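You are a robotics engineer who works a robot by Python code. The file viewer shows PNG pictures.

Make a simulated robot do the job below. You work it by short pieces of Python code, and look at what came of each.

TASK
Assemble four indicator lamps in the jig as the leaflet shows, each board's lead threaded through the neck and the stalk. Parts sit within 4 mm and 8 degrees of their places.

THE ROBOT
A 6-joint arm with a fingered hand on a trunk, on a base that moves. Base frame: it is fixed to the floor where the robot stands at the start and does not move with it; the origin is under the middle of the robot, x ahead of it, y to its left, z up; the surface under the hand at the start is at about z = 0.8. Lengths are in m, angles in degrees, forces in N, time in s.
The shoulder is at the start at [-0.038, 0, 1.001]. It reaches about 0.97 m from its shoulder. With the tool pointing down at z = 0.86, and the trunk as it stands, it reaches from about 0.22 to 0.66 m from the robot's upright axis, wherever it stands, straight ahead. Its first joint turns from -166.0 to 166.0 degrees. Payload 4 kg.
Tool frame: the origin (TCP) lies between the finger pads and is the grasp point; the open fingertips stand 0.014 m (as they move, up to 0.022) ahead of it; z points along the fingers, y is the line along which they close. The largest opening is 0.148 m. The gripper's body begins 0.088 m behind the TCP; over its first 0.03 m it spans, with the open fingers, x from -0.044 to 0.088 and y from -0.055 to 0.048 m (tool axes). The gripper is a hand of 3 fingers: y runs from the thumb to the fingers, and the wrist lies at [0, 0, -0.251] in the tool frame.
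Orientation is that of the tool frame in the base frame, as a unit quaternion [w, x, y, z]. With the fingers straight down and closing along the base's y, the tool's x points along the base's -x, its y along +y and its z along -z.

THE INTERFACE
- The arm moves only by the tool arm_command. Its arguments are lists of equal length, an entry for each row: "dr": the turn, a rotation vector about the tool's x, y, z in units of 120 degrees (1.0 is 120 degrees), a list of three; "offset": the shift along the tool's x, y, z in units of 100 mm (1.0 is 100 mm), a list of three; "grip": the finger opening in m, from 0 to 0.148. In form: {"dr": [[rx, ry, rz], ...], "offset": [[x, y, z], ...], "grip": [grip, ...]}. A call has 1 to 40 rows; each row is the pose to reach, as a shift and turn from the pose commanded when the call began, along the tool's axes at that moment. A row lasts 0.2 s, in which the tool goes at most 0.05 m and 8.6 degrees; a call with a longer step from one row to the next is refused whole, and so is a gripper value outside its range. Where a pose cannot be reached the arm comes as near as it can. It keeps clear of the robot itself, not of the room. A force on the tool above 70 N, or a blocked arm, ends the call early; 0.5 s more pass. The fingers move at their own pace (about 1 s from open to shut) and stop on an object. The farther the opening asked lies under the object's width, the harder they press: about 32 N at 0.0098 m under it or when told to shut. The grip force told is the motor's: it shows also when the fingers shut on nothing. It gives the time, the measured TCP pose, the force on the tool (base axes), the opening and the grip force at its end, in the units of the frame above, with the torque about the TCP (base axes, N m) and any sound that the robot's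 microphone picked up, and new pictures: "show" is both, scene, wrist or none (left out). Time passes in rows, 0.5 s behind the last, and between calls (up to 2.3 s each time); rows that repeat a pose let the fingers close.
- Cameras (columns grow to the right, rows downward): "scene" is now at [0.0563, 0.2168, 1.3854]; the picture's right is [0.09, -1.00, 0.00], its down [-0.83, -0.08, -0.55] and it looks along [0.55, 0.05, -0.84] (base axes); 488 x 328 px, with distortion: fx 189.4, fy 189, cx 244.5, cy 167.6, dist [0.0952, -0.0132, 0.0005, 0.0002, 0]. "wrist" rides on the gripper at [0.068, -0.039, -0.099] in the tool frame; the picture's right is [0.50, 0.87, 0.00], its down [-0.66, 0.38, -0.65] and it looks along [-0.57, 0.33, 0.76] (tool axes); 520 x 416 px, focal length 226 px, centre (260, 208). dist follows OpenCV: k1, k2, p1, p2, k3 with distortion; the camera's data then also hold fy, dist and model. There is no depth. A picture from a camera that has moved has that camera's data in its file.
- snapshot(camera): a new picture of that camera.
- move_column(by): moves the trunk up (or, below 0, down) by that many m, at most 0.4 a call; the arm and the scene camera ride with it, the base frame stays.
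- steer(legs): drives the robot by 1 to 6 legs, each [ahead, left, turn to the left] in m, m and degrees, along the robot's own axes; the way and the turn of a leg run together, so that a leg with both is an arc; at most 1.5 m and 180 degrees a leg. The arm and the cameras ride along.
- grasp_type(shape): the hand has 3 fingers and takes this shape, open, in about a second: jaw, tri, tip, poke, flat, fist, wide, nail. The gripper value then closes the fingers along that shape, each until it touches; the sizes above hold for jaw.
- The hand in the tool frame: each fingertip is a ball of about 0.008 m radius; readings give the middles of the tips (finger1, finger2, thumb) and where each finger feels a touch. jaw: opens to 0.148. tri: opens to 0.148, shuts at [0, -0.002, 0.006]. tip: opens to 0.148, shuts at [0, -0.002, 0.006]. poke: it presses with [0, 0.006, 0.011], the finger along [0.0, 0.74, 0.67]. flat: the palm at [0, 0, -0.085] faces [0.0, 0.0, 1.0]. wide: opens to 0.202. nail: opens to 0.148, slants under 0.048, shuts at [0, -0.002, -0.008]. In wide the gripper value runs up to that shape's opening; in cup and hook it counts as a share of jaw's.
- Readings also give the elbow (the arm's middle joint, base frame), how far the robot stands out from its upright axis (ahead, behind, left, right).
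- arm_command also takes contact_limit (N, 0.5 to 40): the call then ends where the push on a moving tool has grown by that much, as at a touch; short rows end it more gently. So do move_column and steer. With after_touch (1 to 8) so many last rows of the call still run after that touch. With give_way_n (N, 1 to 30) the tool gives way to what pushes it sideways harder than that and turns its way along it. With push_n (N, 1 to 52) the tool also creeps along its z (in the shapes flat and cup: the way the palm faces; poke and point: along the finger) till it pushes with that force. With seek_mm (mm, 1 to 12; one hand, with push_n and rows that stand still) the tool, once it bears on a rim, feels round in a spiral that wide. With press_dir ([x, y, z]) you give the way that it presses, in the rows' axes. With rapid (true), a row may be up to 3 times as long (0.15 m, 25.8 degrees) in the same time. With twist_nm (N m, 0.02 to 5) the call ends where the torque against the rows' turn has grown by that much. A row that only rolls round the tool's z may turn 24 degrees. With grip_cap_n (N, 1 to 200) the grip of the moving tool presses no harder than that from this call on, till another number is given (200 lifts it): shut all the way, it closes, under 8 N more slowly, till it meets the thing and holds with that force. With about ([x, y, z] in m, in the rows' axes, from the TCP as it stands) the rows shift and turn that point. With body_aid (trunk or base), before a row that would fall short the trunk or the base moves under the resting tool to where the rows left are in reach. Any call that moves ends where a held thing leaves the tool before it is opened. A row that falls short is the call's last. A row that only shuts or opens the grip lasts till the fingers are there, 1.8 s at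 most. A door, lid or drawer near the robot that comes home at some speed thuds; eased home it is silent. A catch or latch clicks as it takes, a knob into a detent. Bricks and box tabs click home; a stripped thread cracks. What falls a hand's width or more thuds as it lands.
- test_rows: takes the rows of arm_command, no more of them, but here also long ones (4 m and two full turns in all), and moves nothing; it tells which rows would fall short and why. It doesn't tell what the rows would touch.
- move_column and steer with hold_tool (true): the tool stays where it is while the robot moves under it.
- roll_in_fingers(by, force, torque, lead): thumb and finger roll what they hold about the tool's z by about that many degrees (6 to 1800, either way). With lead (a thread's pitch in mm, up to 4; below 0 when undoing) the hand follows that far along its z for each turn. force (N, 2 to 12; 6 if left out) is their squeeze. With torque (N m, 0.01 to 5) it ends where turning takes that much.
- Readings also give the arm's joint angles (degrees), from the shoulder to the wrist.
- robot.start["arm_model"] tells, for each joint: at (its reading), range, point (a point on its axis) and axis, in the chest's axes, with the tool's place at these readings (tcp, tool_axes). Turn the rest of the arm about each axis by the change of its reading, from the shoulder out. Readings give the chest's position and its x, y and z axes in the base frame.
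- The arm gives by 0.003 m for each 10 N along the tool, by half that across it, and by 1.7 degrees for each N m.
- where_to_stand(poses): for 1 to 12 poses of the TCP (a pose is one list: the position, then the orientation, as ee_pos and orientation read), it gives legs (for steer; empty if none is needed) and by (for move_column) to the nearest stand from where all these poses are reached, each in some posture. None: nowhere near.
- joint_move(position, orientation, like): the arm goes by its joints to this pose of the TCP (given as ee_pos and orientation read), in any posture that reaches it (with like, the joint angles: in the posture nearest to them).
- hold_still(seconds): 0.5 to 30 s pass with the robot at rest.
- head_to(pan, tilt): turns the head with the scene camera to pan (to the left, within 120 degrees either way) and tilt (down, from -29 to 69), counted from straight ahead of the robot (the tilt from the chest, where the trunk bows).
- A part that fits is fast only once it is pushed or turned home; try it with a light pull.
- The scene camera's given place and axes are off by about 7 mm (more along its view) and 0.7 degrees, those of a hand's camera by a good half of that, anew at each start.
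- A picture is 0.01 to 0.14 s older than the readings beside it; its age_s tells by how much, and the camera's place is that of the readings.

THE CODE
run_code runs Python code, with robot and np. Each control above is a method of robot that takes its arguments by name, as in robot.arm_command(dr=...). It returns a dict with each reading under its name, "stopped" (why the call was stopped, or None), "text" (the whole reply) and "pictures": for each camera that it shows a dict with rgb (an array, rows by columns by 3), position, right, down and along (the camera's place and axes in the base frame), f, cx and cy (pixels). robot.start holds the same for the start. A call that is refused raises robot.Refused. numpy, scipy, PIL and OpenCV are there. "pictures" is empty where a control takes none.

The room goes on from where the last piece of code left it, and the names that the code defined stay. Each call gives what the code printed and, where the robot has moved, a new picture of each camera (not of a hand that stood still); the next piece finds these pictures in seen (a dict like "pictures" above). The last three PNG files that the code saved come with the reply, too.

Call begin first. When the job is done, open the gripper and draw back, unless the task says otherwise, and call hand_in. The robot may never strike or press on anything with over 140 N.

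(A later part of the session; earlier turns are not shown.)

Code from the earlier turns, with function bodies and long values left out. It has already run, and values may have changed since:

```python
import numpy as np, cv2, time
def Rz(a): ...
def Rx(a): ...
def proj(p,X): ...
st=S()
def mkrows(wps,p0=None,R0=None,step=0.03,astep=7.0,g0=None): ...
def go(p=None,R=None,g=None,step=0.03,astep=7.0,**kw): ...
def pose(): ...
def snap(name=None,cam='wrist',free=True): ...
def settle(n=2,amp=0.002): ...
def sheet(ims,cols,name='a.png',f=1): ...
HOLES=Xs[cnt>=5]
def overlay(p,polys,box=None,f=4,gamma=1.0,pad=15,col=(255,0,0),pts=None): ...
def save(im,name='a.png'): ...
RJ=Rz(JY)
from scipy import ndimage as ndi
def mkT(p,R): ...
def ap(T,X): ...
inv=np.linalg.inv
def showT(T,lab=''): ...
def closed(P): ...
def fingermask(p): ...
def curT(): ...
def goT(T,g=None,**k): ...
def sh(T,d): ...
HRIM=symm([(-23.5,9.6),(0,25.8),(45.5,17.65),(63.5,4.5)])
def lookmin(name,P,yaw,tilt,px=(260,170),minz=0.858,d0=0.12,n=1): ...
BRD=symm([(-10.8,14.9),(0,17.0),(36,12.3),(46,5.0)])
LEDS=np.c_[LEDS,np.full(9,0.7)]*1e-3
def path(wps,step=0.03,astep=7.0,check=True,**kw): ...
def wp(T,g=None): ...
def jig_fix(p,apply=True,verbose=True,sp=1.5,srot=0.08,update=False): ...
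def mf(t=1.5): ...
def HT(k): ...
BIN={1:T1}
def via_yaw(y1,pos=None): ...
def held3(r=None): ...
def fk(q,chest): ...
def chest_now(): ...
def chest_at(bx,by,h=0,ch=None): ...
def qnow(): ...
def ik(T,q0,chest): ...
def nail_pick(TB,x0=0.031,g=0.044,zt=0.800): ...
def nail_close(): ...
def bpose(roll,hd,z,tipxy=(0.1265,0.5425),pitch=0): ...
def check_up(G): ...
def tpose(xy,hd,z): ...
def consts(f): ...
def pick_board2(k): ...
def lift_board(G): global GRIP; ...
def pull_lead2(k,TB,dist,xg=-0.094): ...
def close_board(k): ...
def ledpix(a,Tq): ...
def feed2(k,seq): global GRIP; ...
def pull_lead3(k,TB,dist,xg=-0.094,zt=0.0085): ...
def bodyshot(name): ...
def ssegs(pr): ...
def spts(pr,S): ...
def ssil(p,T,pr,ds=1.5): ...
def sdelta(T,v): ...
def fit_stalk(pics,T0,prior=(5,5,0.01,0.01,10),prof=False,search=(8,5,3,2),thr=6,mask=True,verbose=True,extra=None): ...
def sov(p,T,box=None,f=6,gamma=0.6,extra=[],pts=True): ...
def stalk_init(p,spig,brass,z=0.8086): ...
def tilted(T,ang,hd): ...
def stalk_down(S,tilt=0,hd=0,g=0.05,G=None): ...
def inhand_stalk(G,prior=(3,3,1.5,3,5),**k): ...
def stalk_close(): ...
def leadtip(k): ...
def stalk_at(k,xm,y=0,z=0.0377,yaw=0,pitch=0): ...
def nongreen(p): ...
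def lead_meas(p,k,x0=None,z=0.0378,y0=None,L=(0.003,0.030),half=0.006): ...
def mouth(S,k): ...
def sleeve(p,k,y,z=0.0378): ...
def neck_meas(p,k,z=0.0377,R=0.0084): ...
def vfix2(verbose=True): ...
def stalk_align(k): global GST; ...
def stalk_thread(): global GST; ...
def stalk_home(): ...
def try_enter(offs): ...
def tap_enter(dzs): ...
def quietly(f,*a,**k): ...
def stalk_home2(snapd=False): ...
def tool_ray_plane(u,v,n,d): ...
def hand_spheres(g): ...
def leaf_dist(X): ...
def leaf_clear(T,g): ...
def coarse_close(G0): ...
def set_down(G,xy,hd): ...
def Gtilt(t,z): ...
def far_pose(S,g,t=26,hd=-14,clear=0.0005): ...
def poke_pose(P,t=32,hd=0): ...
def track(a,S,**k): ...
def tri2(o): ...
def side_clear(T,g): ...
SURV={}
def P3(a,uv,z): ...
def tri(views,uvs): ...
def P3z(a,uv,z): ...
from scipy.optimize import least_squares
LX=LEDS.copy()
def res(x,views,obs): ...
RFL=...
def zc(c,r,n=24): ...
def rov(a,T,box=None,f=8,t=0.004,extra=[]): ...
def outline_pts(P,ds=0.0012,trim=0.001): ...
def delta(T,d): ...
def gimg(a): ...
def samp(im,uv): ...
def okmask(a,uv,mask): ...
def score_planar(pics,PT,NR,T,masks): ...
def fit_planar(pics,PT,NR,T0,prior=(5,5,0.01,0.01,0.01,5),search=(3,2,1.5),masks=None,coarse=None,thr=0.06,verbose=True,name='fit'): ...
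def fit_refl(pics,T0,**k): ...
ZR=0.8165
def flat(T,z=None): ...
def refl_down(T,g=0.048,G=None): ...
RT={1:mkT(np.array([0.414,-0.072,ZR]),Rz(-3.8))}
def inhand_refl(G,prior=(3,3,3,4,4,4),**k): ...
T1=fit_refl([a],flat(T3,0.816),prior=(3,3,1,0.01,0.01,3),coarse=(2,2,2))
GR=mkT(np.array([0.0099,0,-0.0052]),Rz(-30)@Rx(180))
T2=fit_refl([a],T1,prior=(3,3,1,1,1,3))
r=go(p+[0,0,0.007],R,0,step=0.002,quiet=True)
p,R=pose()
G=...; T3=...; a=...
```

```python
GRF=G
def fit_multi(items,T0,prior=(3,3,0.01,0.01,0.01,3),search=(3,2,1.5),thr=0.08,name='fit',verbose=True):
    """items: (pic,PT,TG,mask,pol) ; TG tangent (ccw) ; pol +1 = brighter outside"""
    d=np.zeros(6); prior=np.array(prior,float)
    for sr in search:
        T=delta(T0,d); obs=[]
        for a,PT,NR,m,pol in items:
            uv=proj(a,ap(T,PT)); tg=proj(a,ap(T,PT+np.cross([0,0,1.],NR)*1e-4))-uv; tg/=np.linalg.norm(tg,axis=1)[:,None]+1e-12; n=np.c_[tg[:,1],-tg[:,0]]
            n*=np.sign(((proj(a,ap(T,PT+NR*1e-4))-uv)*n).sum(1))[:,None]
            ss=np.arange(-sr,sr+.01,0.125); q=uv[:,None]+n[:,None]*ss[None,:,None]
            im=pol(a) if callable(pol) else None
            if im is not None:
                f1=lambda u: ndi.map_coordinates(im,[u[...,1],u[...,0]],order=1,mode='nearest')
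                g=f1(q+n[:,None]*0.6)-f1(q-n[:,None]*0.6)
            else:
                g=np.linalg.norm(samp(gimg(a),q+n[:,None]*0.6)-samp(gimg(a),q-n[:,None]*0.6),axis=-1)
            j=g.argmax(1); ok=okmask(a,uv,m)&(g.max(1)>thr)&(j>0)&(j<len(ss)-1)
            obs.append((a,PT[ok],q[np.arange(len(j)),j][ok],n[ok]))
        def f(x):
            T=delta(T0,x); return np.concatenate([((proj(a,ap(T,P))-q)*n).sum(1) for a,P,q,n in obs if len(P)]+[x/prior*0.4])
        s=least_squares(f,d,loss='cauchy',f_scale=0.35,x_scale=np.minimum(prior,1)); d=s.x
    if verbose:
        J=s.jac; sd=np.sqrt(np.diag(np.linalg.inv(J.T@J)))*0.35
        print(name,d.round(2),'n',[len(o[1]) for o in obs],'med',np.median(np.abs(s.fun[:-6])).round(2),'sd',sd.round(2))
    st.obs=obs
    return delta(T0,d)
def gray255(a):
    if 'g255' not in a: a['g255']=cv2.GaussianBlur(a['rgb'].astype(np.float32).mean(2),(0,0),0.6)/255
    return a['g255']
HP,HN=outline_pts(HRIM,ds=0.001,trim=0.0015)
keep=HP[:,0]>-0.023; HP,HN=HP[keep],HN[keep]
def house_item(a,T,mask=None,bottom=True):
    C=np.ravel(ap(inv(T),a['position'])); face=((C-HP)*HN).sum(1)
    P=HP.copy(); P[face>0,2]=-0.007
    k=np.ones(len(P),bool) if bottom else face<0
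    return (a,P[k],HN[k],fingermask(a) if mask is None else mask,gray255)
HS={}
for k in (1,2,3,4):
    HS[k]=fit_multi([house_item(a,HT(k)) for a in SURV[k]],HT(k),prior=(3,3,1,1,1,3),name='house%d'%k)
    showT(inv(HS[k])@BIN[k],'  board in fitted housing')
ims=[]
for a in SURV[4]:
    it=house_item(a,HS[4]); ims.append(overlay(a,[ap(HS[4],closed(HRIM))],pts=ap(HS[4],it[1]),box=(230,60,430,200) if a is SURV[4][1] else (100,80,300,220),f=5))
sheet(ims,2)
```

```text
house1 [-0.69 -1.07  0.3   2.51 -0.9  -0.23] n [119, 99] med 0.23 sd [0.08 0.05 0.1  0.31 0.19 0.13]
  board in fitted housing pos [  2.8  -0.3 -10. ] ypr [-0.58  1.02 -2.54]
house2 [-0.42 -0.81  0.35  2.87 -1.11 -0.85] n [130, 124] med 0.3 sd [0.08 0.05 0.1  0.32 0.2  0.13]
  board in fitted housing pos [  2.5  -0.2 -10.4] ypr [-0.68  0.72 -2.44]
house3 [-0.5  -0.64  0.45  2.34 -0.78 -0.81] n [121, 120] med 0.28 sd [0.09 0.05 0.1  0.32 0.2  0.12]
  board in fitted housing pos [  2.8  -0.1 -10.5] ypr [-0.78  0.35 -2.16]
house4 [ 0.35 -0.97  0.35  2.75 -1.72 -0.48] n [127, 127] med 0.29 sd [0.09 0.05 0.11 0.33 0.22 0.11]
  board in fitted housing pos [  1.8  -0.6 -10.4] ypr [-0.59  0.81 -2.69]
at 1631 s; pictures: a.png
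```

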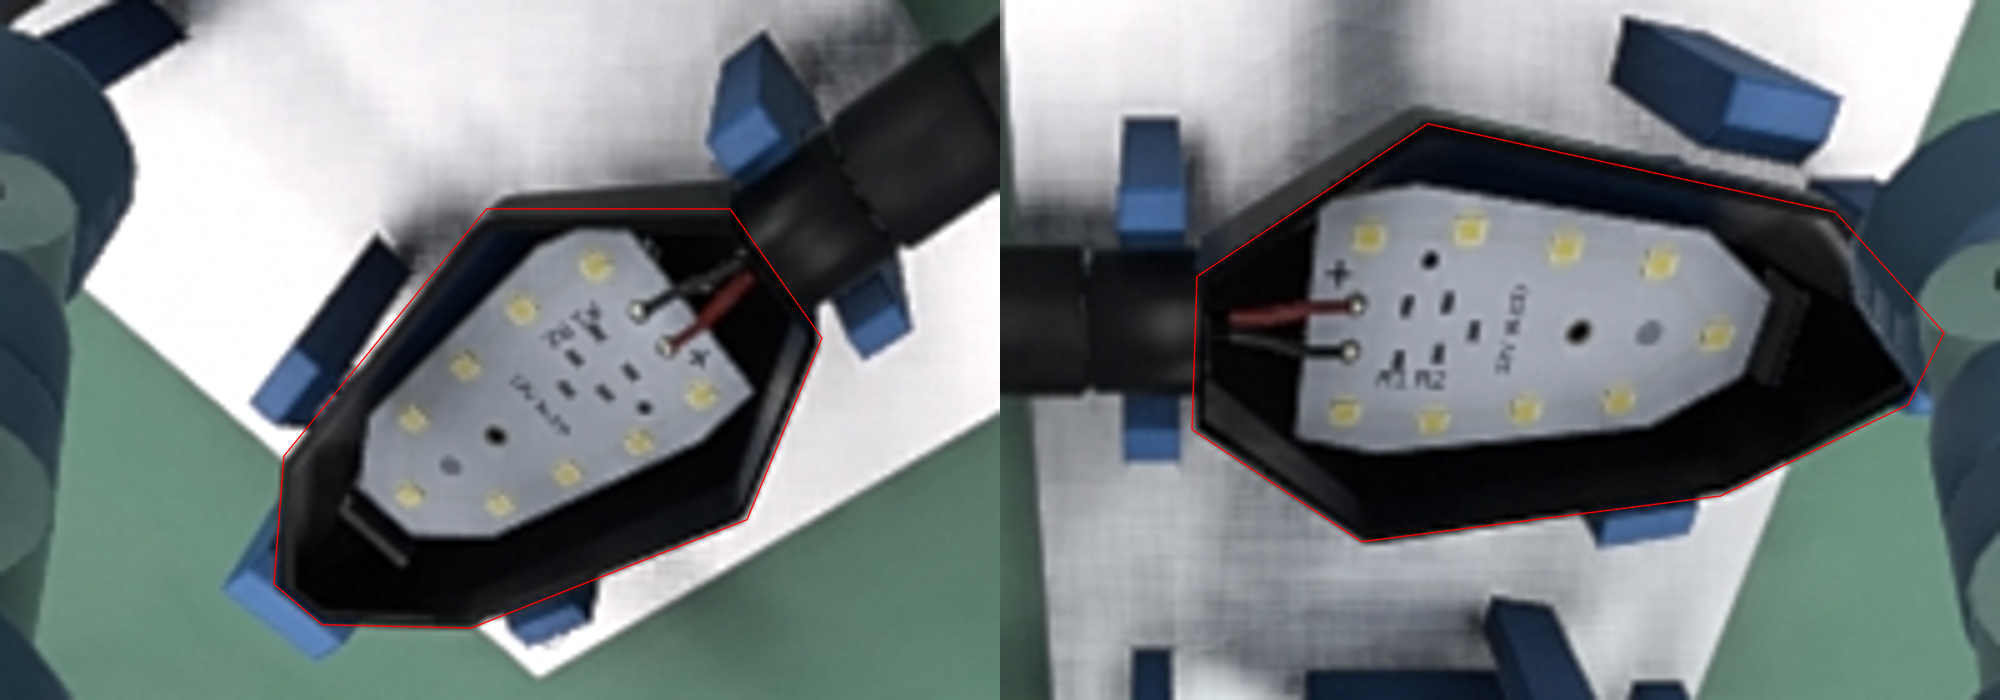

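```python
for k in (1,2,3,4):
    HS[k]=fit_multi([house_item(a,HT(k),bottom=False) for a in SURV[k]],HT(k),name='house%d top edges'%k)
    showT(inv(HS[k])@BIN[k],'  board in fitted housing')
def refl_at(k,z,dx=0.0007,dy=0.0): return HS[k]@mkT(np.array([dx,dy,z]),np.eye(3))
p,R=pose(); T1=refl_at(1,0.025)@GRF
path([(np.r_[p[:2],0.868],R,0),wp(sh(T1,(0,0,0.002)),0),wp(T1,0)],step=0.015,quiet=True); snap(); settle(1)
a,T3,G=inhand_refl(GRF); print(held3()); GRF=G
v=jig_fix(a,apply=False,srot=0.01)
save(rov(a,T3,box=(130,60,400,290),f=5,t=0,extra=[ap(HS[1],closed(HRIM)),ap(BIN[1],closed(BRD))]))
```

```text
house1 top edges [-0.05 -0.54  0.54 -0.   -0.   -0.06] n [74, 72] med 0.13 sd [0.06 0.04 0.06 0.01 0.01 0.11]
  board in fitted housing pos [  2.3  -0.4 -10.2] ypr [-0.71  0.15 -0.03]
house2 top edges [ 0.27 -0.26  0.69  0.   -0.   -0.76] n [76, 75] med 0.14 sd [0.07 0.04 0.06 0.01 0.01 0.11]
  board in fitted housing pos [  2.   -0.2 -10.6] ypr [-0.74 -0.35  0.44]
house3 top edges [ 0.05 -0.15  0.67  0.   -0.   -0.79] n [75, 73] med 0.13 sd [0.06 0.04 0.06 0.01 0.01 0.1 ]
  board in fitted housing pos [  2.4  -0.1 -10.7] ypr [-0.79 -0.39  0.2 ]
house4 top edges [ 1.27 -0.52  1.02  0.   -0.   -0.27] n [75, 76] med 0.13 sd [0.06 0.04 0.06 0.01 0.01 0.11]
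  board in fitted housing pos [  1.2  -0.6 -11. ] ypr [-0.76 -0.87  0.07]
refl [-0.38  0.35 -0.26 -0.07  0.35 -0.95] n [147] med 0.21 sd [0.21 0.05 0.23 0.26 0.34 0.14]
   tool in refl pos [10.5 -0.  -5.4] ypr [ -29.1    -0.71 -179.9 ]
True
jig_fix [ 1.2  -0.31  1.05  0.   -0.   -0.02] n 309 med 0.34 sd [0.11 0.1  0.22]
at 1636 s; pictures: scene, wrist, a.png
```

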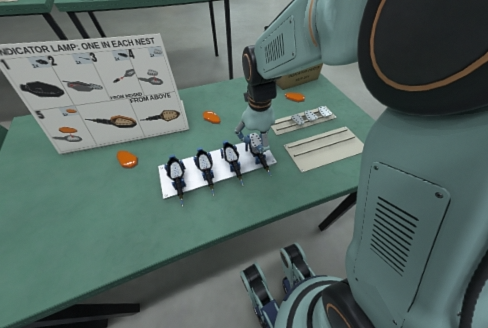

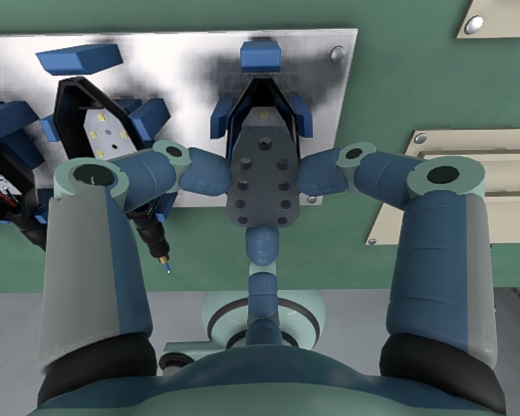

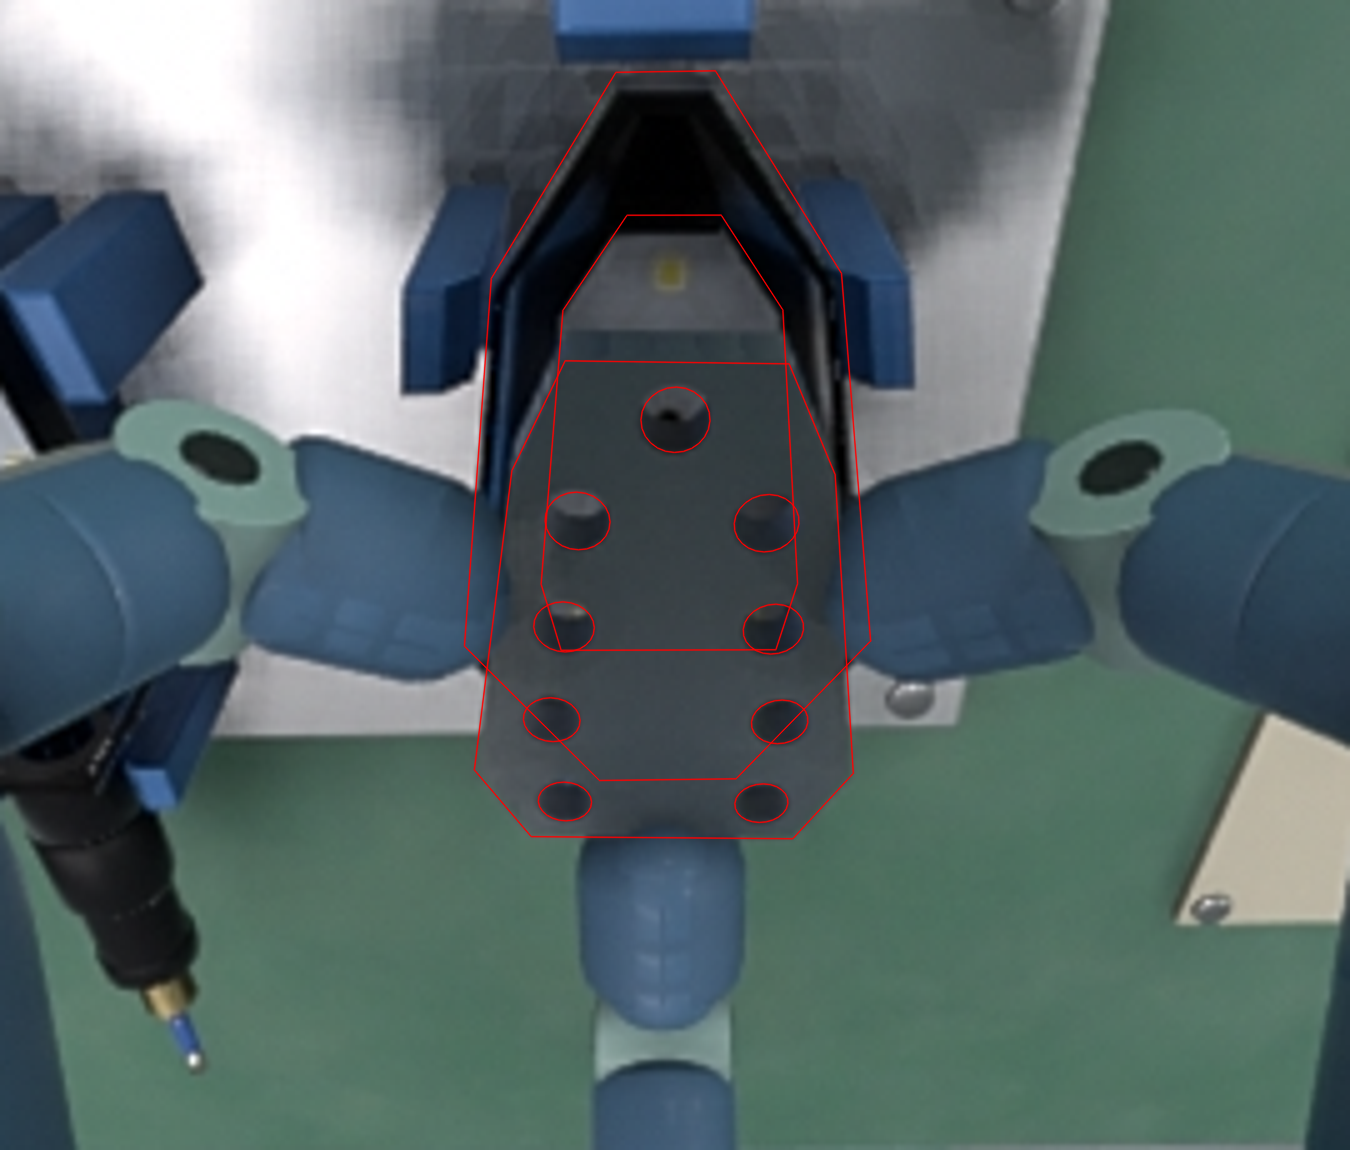

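```python
for k in HS: HS[k][2,3]=HT(k)[2,3]
a=vfix2()
goT(refl_at(1,0.011)@GRF,0,step=0.004,contact_limit=1.5,quiet=True)
a=vfix2(); T3=fit_refl([a],curT()@inv(GRF),prior=(1,1,0.5,1,1,2)); GRF=inv(T3)@curT(); showT(inv(HS[1])@T3,'refl in housing')
save(rov(a,T3,box=(170,40,360,260),f=6,t=0,extra=[ap(HS[1],closed(HRIM)),ap(BIN[1],closed(BRD)),ap(BIN[1],zc(LEDS[8],0.0015))]))
```

```text
jig_fix [ 1.17 -0.31  1.    0.   -0.   -0.06] n 322 med 0.33 sd [0.12 0.1  0.22]
jig_fix [ 0.59  0.17 -0.68  0.   -0.   -0.07] n 308 med 0.29 sd [0.11 0.09 0.21]
refl [ 0.63 -0.01  0.59 -0.07 -0.66 -0.04] n [126] med 0.24 sd [0.18 0.05 0.21 0.35 0.35 0.15]
refl in housing pos [ 1.9  0.2 10.9] ypr [ 0.1  -0.72 -0.25]
at 1637 s; pictures: scene, wrist, a.png
```

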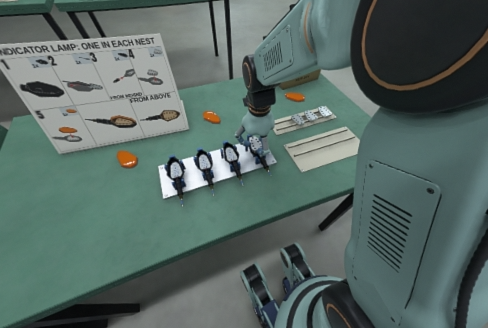

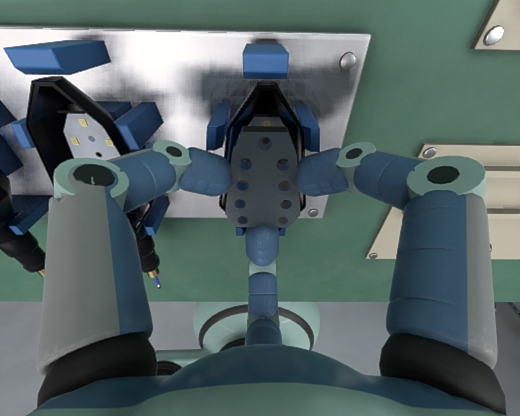

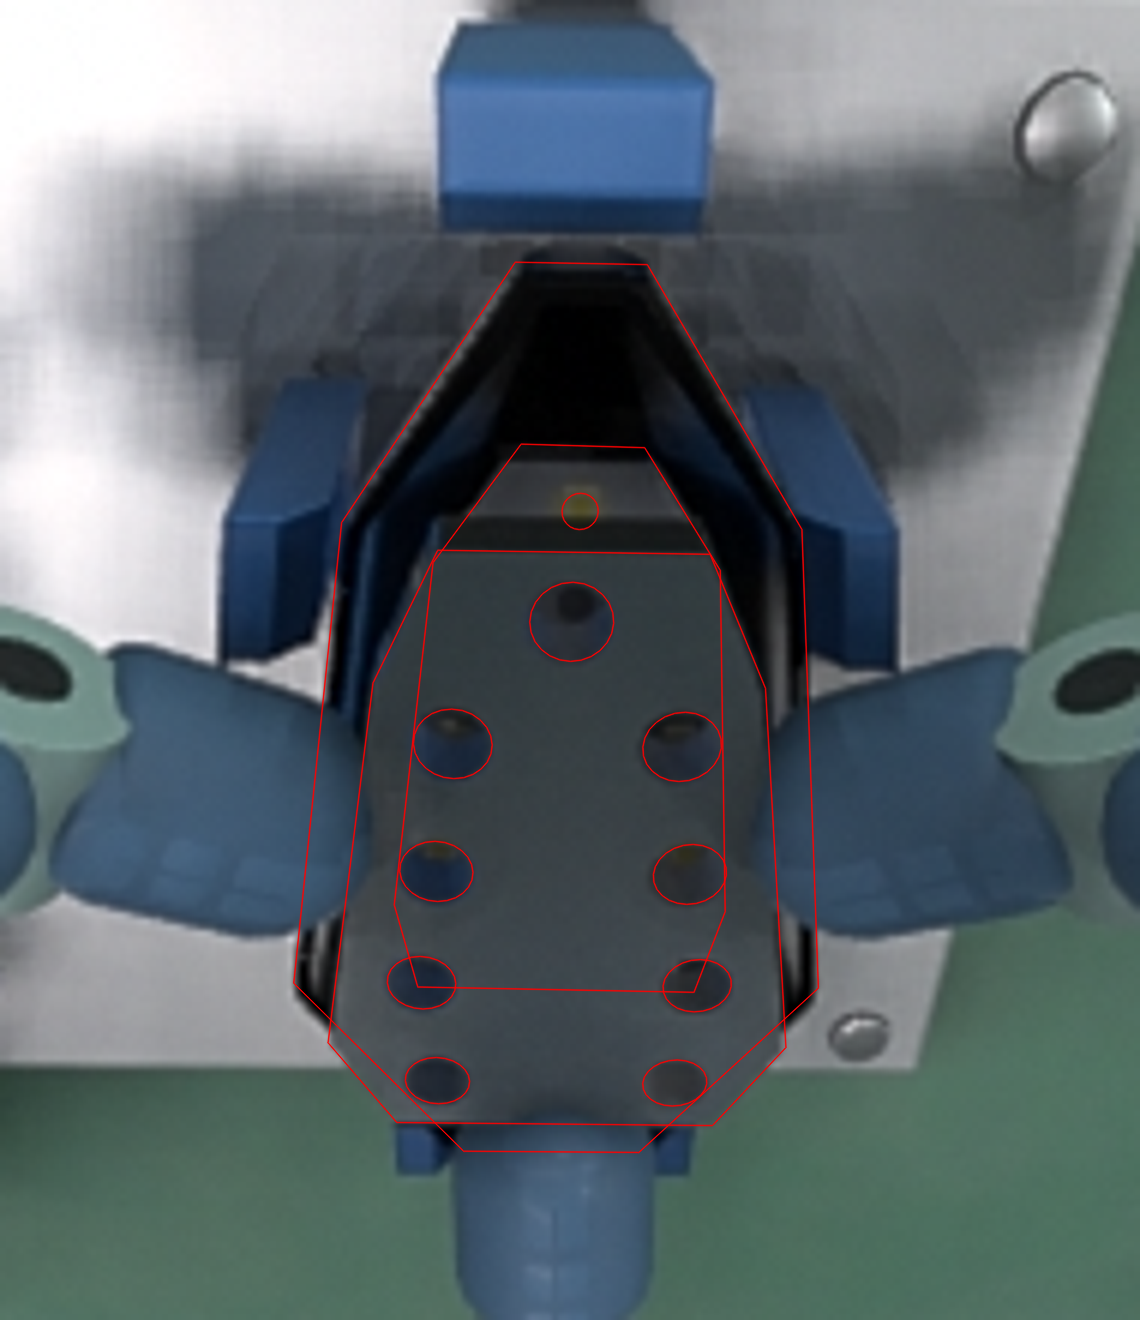

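```python
def refl_meas(k):
    global GRF
    a=vfix2(False); T3=fit_refl([a],curT()@inv(GRF),prior=(1,1,0.5,1,1,2),verbose=False); GRF=inv(T3)@curT(); E=inv(HS[k])@T3; showT(E,'refl in housing'); return a,T3,E
goT(refl_at(1,0.0085)@GRF,0,step=0.002,contact_limit=1.5,quiet=True); a,T3,E=refl_meas(1)
r=goT(refl_at(1,0.003)@GRF,0,step=0.0008,contact_limit=1.5); a,T3,E=refl_meas(1); showT(inv(HS[1])@curT(),'tool')
save(rov(a,T3,box=(170,40,360,260),f=6,t=0,extra=[ap(HS[1],closed(HRIM)),ap(BIN[1],zc(LEDS[8],0.0015))]))
```

```text
refl in housing pos [0.8 0.  9.1] ypr [ 0.72 -0.21 -0.17]
t 1639.0 est [0.3455 0.087  0.8499] ee [0.3455, 0.087, 0.85] F [0.1, 0.4, 0.3] w 0.0374 gf 3.9 stop: stopped in row 3: the force on the tool changed by as much as was asked; the commanded pose now lies on the row's line, as far along as the tool got
   > touch: [[0.0188, 0.0088, -0.0082], [-0.0167, 0.0097, -0.0091], [0.0022, -0.0208, -0.009]]
   > stopped in row 3: the force on the tool changed by as much as was asked; the commanded pose now lies on the row's line, as far along as the tool got
refl in housing pos [1.2 0.  9.5] ypr [ 0.88  0.31 -0.34]
tool pos [10.7  0.   2.8] ypr [-28.94  -0.36 179.89]
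at 1639 s; pictures: scene, wrist, a.png
```

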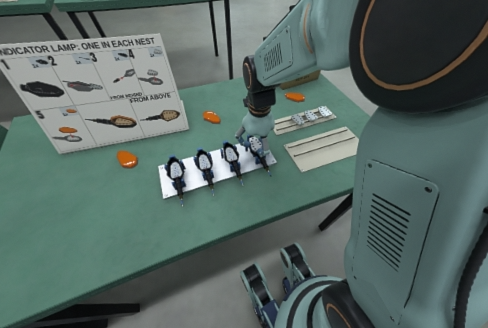

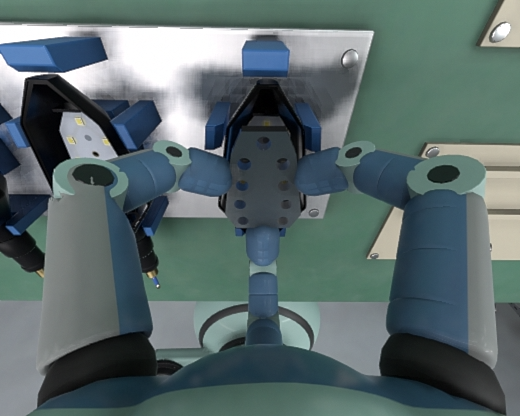

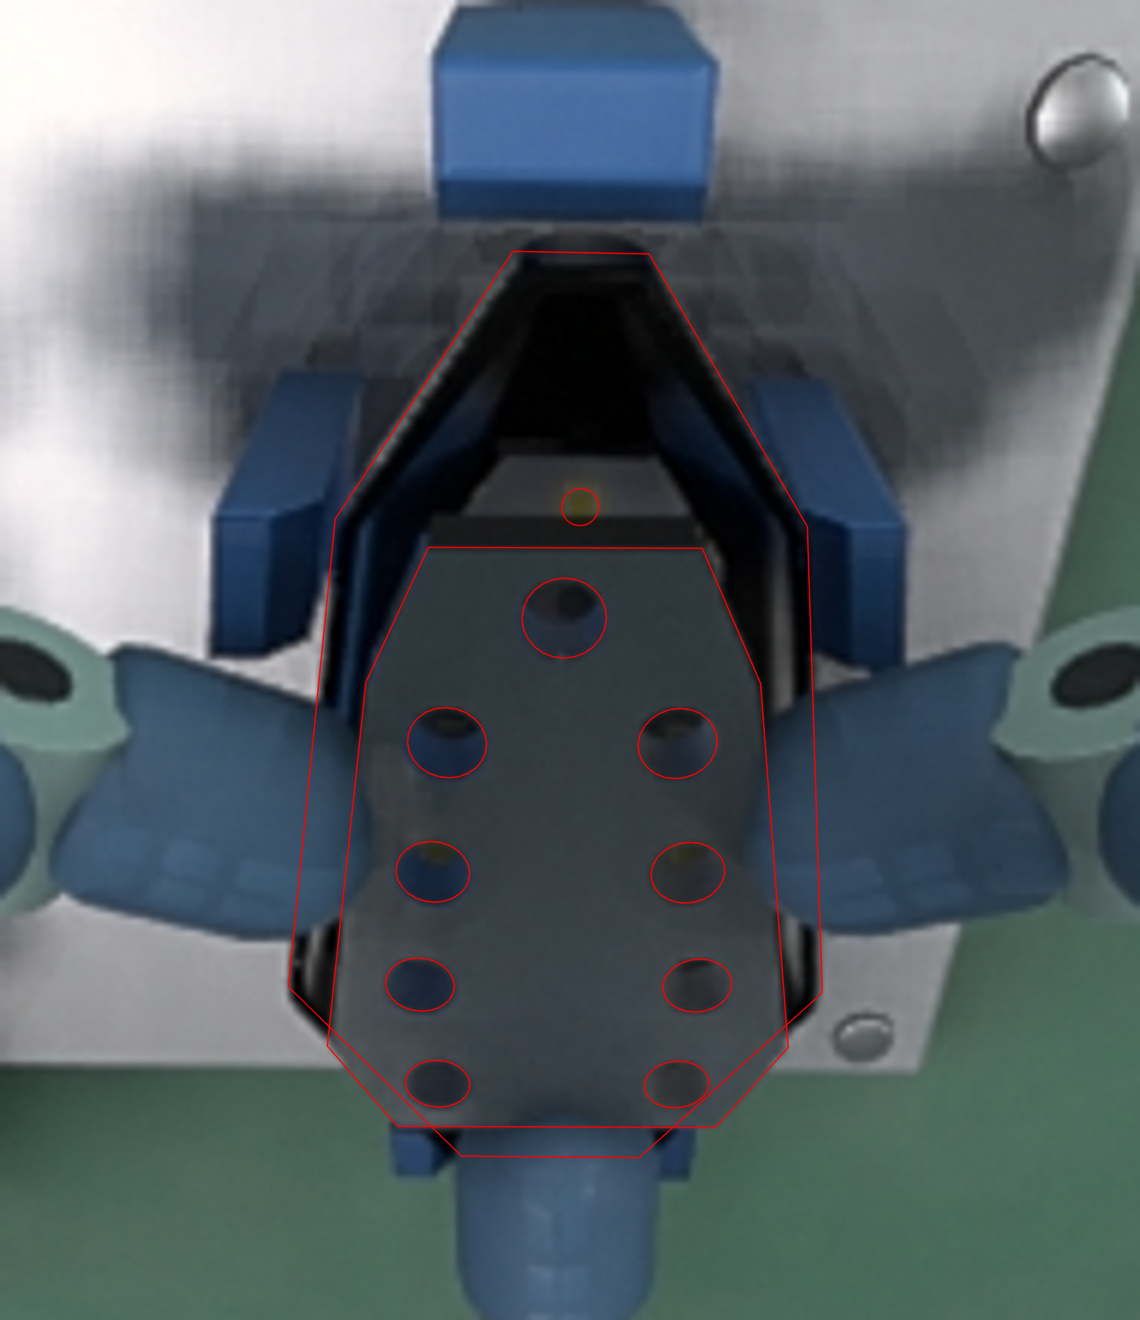

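```python
p,R=pose(); r=go(p+[-0.0004,0,-0.004],R,0,step=0.0008,contact_limit=2.5); mf(1.0); a,T3,E=refl_meas(1); showT(inv(HS[1])@curT(),'tool'); showT(GRF)
save(rov(a,T3,box=(170,40,360,260),f=5,t=0,extra=[ap(HS[1],closed(HRIM)),ap(BIN[1],zc(LEDS[8],0.0015))]))
```

```text
t 1640.1 est [0.3437 0.0864 0.849 ] ee [0.3437, 0.0864, 0.8491] F [-0.1, 1.2, 1.6] w 0.0374 gf 4.1 stop: stopped in row 3: the force on the tool changed by as much as was asked; the commanded pose now lies on the row's line, as far along as the tool got
   > touch: [[0.0192, 0.0104, -0.0065], [-0.0167, 0.0094, -0.0089], [0.0019, -0.0215, -0.0083]]
   > stopped in row 3: the force on the tool changed by as much as was asked; the commanded pose now lies on the row's line, as far along as the tool got
   mean F (nest axes) [0.29 0.23 0.94] w 0.0374 touch [[0.019, 0.0093, -0.0053], [-0.0169, 0.0096, -0.0095], [0.002, -0.0208, -0.0078]]
refl in housing pos [ 0.8 -0.8  9.5] ypr [0.65 0.02 0.11]
tool pos [10.5 -0.7  2.8] ypr [-28.92  -0.39 179.87]
 pos [ 9.6 -0.  -6.7] ypr [-29.58  -0.46 179.78]
at 1641 s; pictures: scene, wrist, a.png
```

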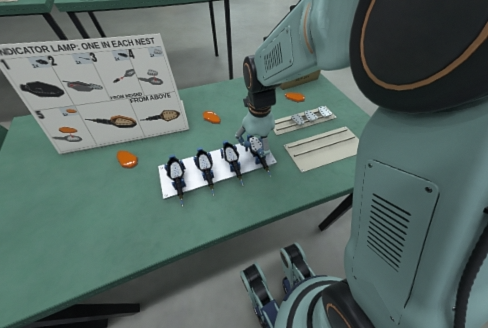

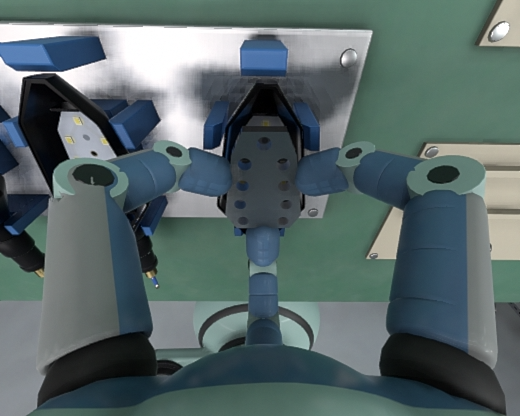

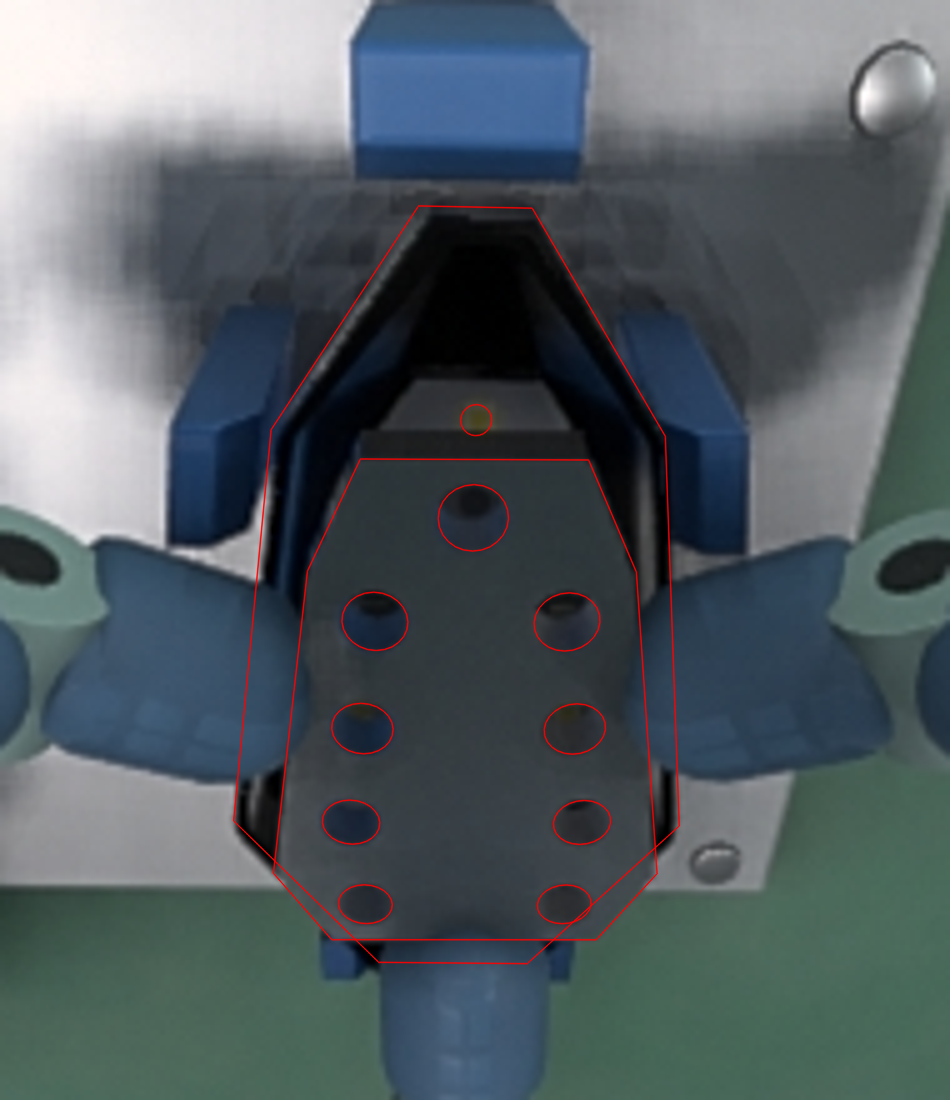

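```python
p,R=pose(); go(p+RJ@np.array([0,0.0005,0.0005]),R,0,quiet=True); a,T3,E=refl_meas(1); print(st.r.get('touch'))
if abs(E[0,3]-0.0007)<0.0009 and abs(E[1,3])<0.001:
    r=go(g=0.046); print(r['text'] if 'heard' in r['text'] else '')
    a=vfix2(False); T4=fit_refl([a],refl_at(1,-0.004),prior=(3,3,3,4,4,4),coarse=(3,3,4)); showT(inv(HS[1])@T4,'refl in housing')
    save(rov(a,T4,box=(170,40,360,260),f=6,t=0,extra=[ap(HS[1],closed(HRIM))]))
```

```text
refl in housing pos [ 0.7 -0.   9.3] ypr [ 0.84  0.37 -0.26]
[[0.0189, 0.0085, -0.0067], [-0.017, 0.01, -0.0096], [0.0011, -0.0217, -0.0086]]
t 1642.9 est [0.3453 0.0868 0.8507] ee [0.3444, 0.0866, 0.8499] F [-0.6, 0.2, 1.2] w 0.0468 gf 0.0 stop: None
   > mean force: [0.06, 0.02, 0.4]
   > touch: [[0.0246, 0.0107, 0.0002], -, -]

refl [1.44 0.28 2.22 0.84 0.24 0.04] n [219] med 0.14 sd [0.09 0.04 0.13 0.27 0.2  0.1 ]
refl in housing pos [ 2.1  0.3 -1.8] ypr [0.04 0.24 0.84]
at 1643 s; pictures: scene, wrist, a.png
```

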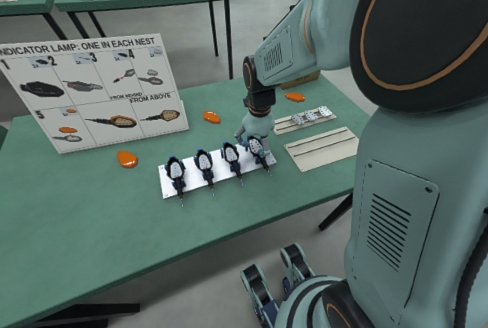

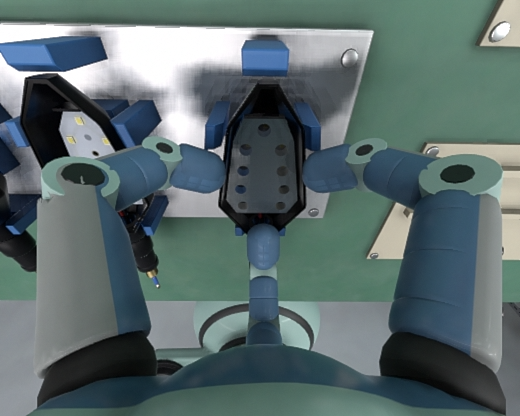

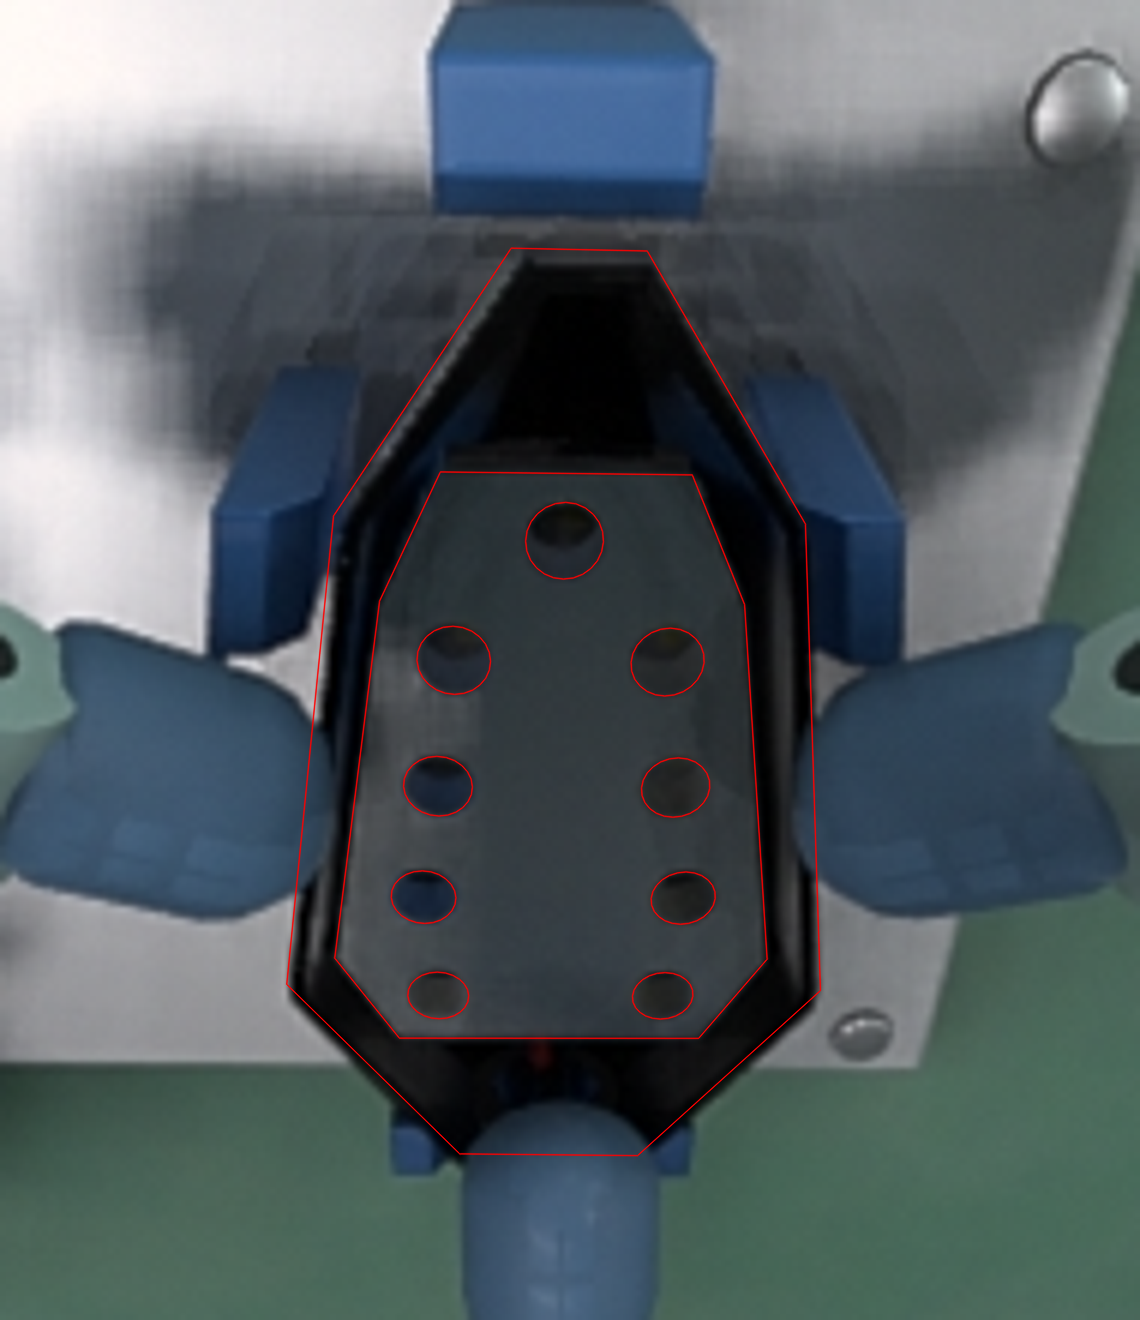

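```python
p,R=pose(); go(p+[0,0,0.03],R,0.046,step=0.008,quiet=True); st.frozen=False
def refl_survey(k,ys=(-213,-123,-33),T0=None,dist=None):
    C=np.ravel(ap(HT(k),[0.018,0,-0.004])); out=[]
    go(np.r_[pose()[0][:2],max(pose()[0][2],0.895)],None,None,quiet=True); go(g=0.148,quiet=True)
    for y in ys:
        via_yaw(y); a=quietly(lookmin,'rs',C,y,0,(260,130),minz=0.868,n=0)
        if a is not None: jig_fix(a,verbose=False); out.append(a)
    return out
P=refl_survey(1)
T4=fit_refl(P,refl_at(1,-0.003,0.0015),prior=(3,3,3,4,4,4),coarse=(2,2,2)); showT(inv(HT(1))@T4,'refl in nominal housing')
H1=fit_multi([house_item(a,HT(1),bottom=False) for a in P],HT(1),name='house'); showT(inv(H1)@T4,'refl in fitted housing')
ims=[rov(a,T4,box=(190,60,330,200),f=6,t=0,extra=[ap(H1,closed(HRIM))]) for a in P]; sheet(ims,2)
```

```text
rs dist 0.15
rs dist 0.15
rs dist 0.15
refl [ 0.03  0.36  0.39  0.29 -1.49  0.15] n [241, 220, 254] med 0.26 sd [0.02 0.03 0.06 0.27 0.15 0.07]
refl in nominal housing pos [ 1.5 -0.2 -2.6] ypr [ 0.1  -1.49  0.29]
house [-0.85 -0.44  0.   -0.    0.   -0.69] n [116, 76, 128] med 0.24 sd [0.05 0.03 0.01 0.01 0.01 0.07]
refl in fitted housing pos [ 2.3  0.3 -2.6] ypr [ 0.78 -1.5   0.29]
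at 1653 s; pictures: scene, wrist, a.png
```

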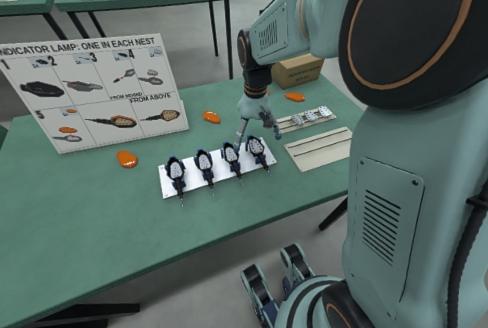

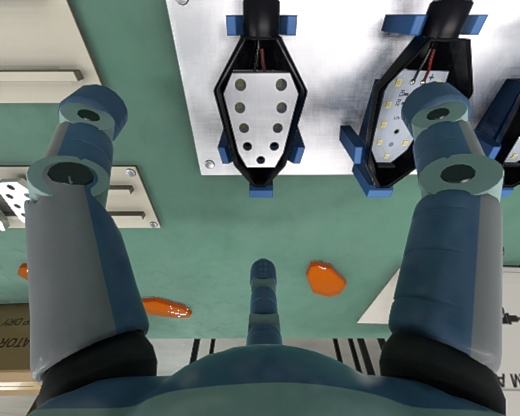

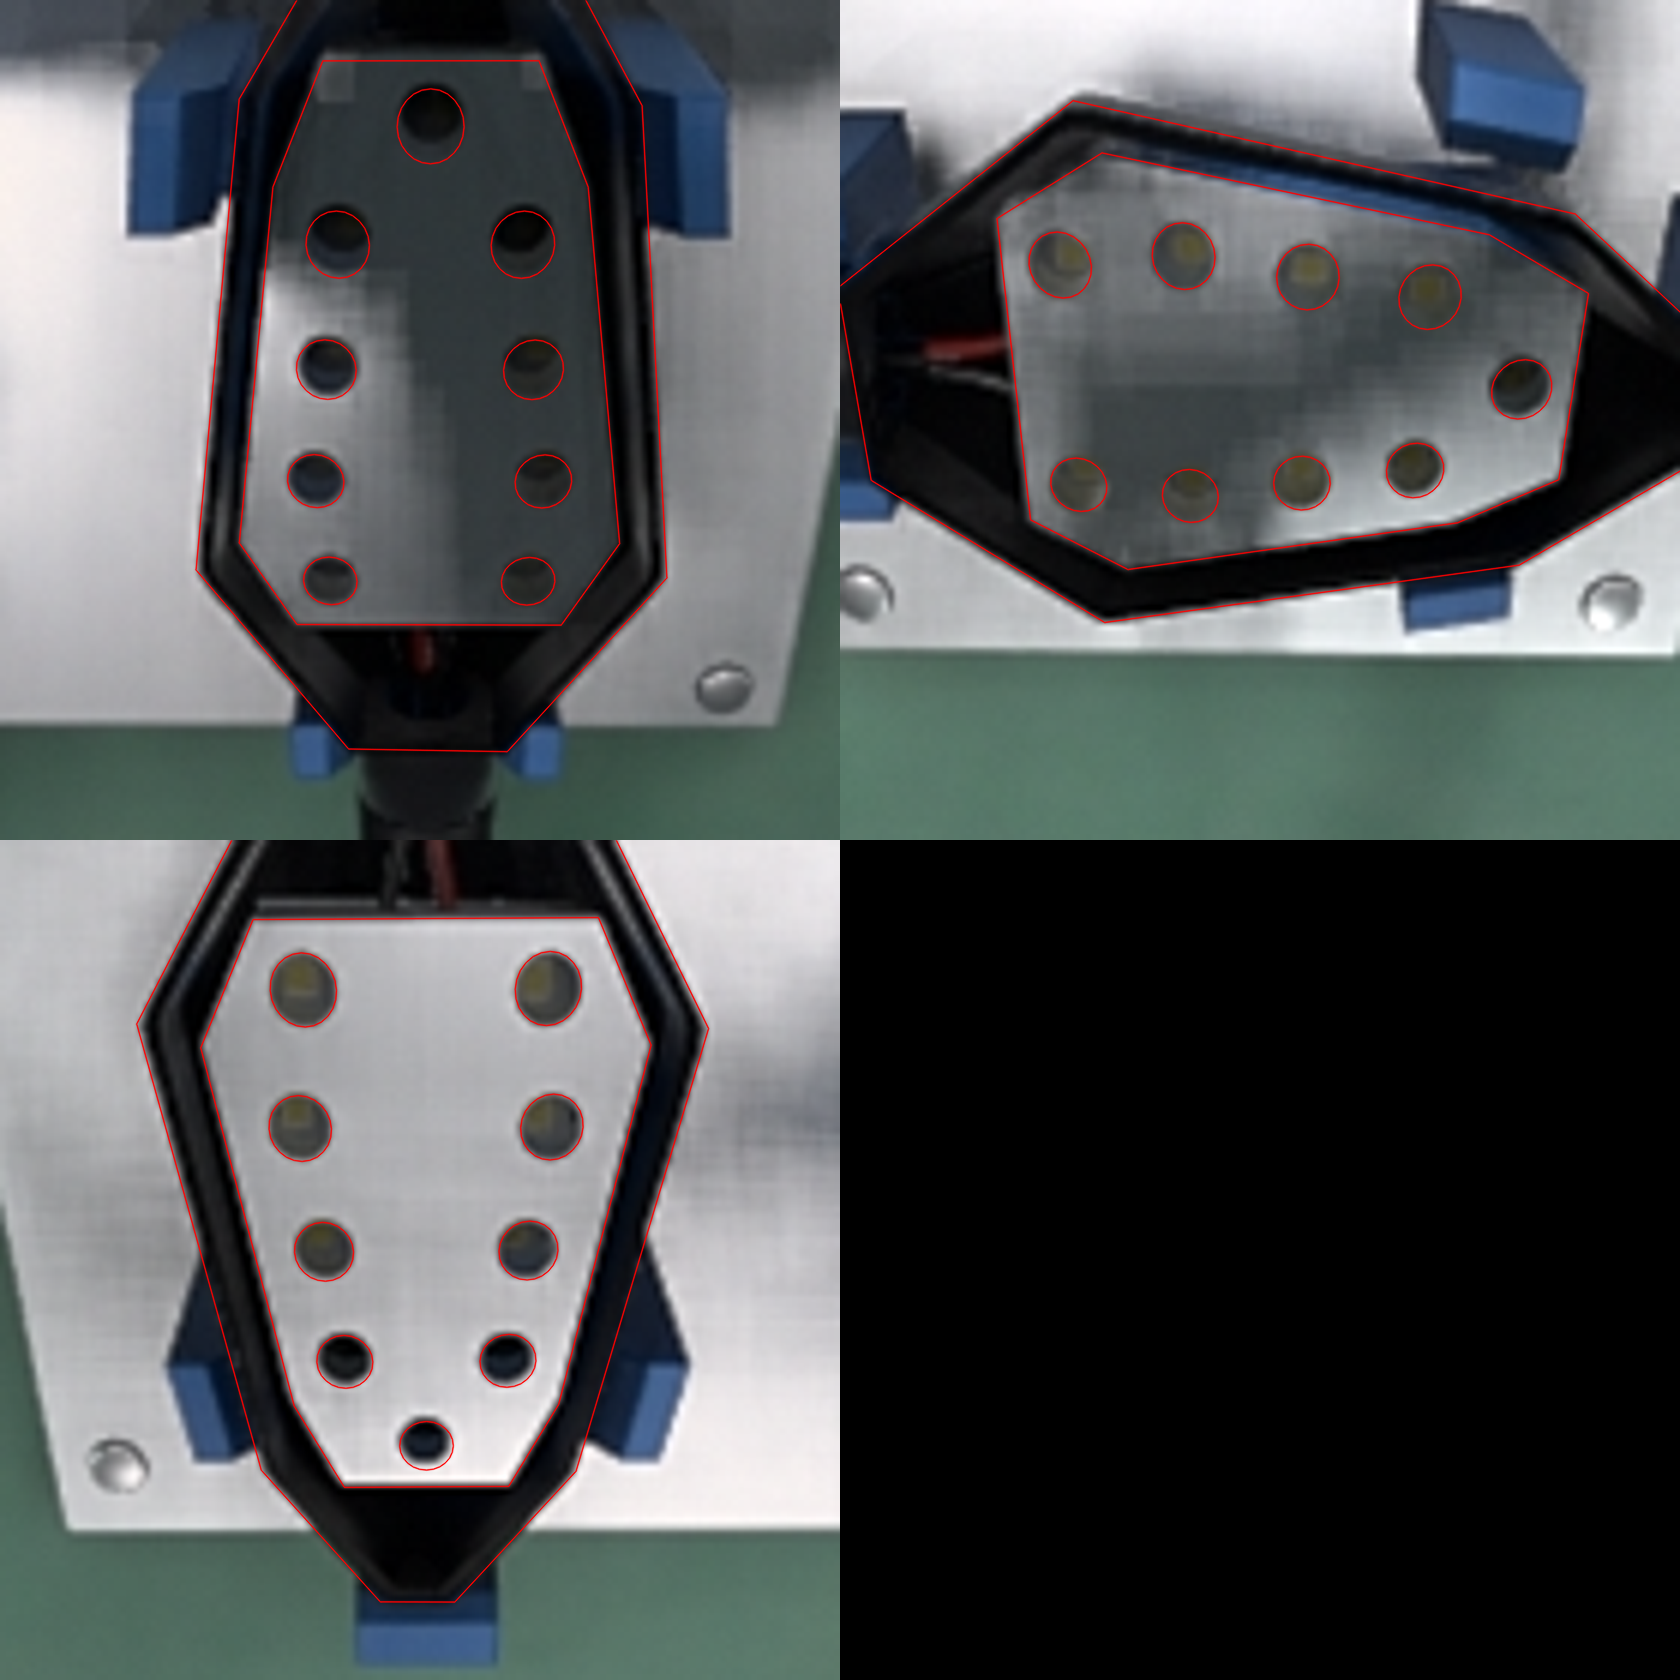

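```python
RIN={1:T4}
def from_holes(x0):
    def f(x):
        Q=ap(mkT(np.r_[x[:2],ZR],Rz(x[2])),LX)[:,:2]; D=np.linalg.norm(Q[:,None]-HOLES[None,:,:2],axis=2); return (Q-HOLES[D.argmin(1),:2]).ravel()*1e3
    s=least_squares(f,x0,x_scale=[1e-3,1e-3,1]); print(s.x.round(4),np.abs(s.fun).max().round(2)); return mkT(np.r_[s.x[:2],ZR-0.0003],Rz(s.x[2]))
RT[2]=from_holes([0.4463,-0.1435,178.5]); RT[3]=from_holes([0.4114,-0.1988,-3]); RT[4]=from_holes([0.408,-0.2624,-3])
for k in (2,3,4):
    print(k,robot.test_rows(**mkrows([wp(sh(RT[k]@GR,(0,0,0.06)),0.048),wp(RT[k]@GR,0.048)],step=0.05,astep=8.5))['text'][:200] if k==2 else '')
print((ap(inv(RT[2]),ap(RT[3],RFL))*1e3).round(1))
T=RT[2]@GR; path([(np.r_[pose()[0][:2],0.90],pose()[1],0.1),(T[:3,3]+[0,0,0.07],T[:3,:3],0.048)],quiet=True)
goT(sh(T,(0,0,0.022)),0.046,step=0.012,quiet=True); snap(); settle(1); a=snap()
RT[2]=fit_refl([a],RT[2],prior=(5,5,1,0.01,0.01,5),coarse=(3,3,2)); showT(RT[2])
save(rov(a,RT[2],box=(100,60,430,280),f=5,t=0,extra=[ap(RT[3],closed(RFL))]))
```

```text
[  0.4462  -0.1435 178.4761] 0.11
[ 0.4115 -0.1989 -3.1749] 0.11
[ 0.408  -0.2625 -3.2092] 0.16
2 every row is in reach
fingertips at the last pose, as now bent (base frame): [[0.398, -0.072, 0.805], [0.519, -0.146, 0.805], [0.394, -0.213, 0.804]]
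3 
4 
[[ 44.   71.2   0. ]
 [ 33.8  77.2   0. ]
 [ -2.3  71.8   0. ]
 [-12.6  67.    0. ]
 [-13.1  48.2   0. ]
 [ -3.2  42.9   0. ]
 [ 32.6  35.4   0. ]
 [ 43.1  40.8   0. ]]
refl [ 0.3   0.06  0.18  0.   -0.    0.08] n [257] med 0.25 sd [0.08 0.05 0.13 0.01 0.01 0.12]
 pos [ 445.9 -143.5  816.4] ypr [178.56  -0.     0.  ]
at 1658 s; pictures: scene, wrist, a.png
```

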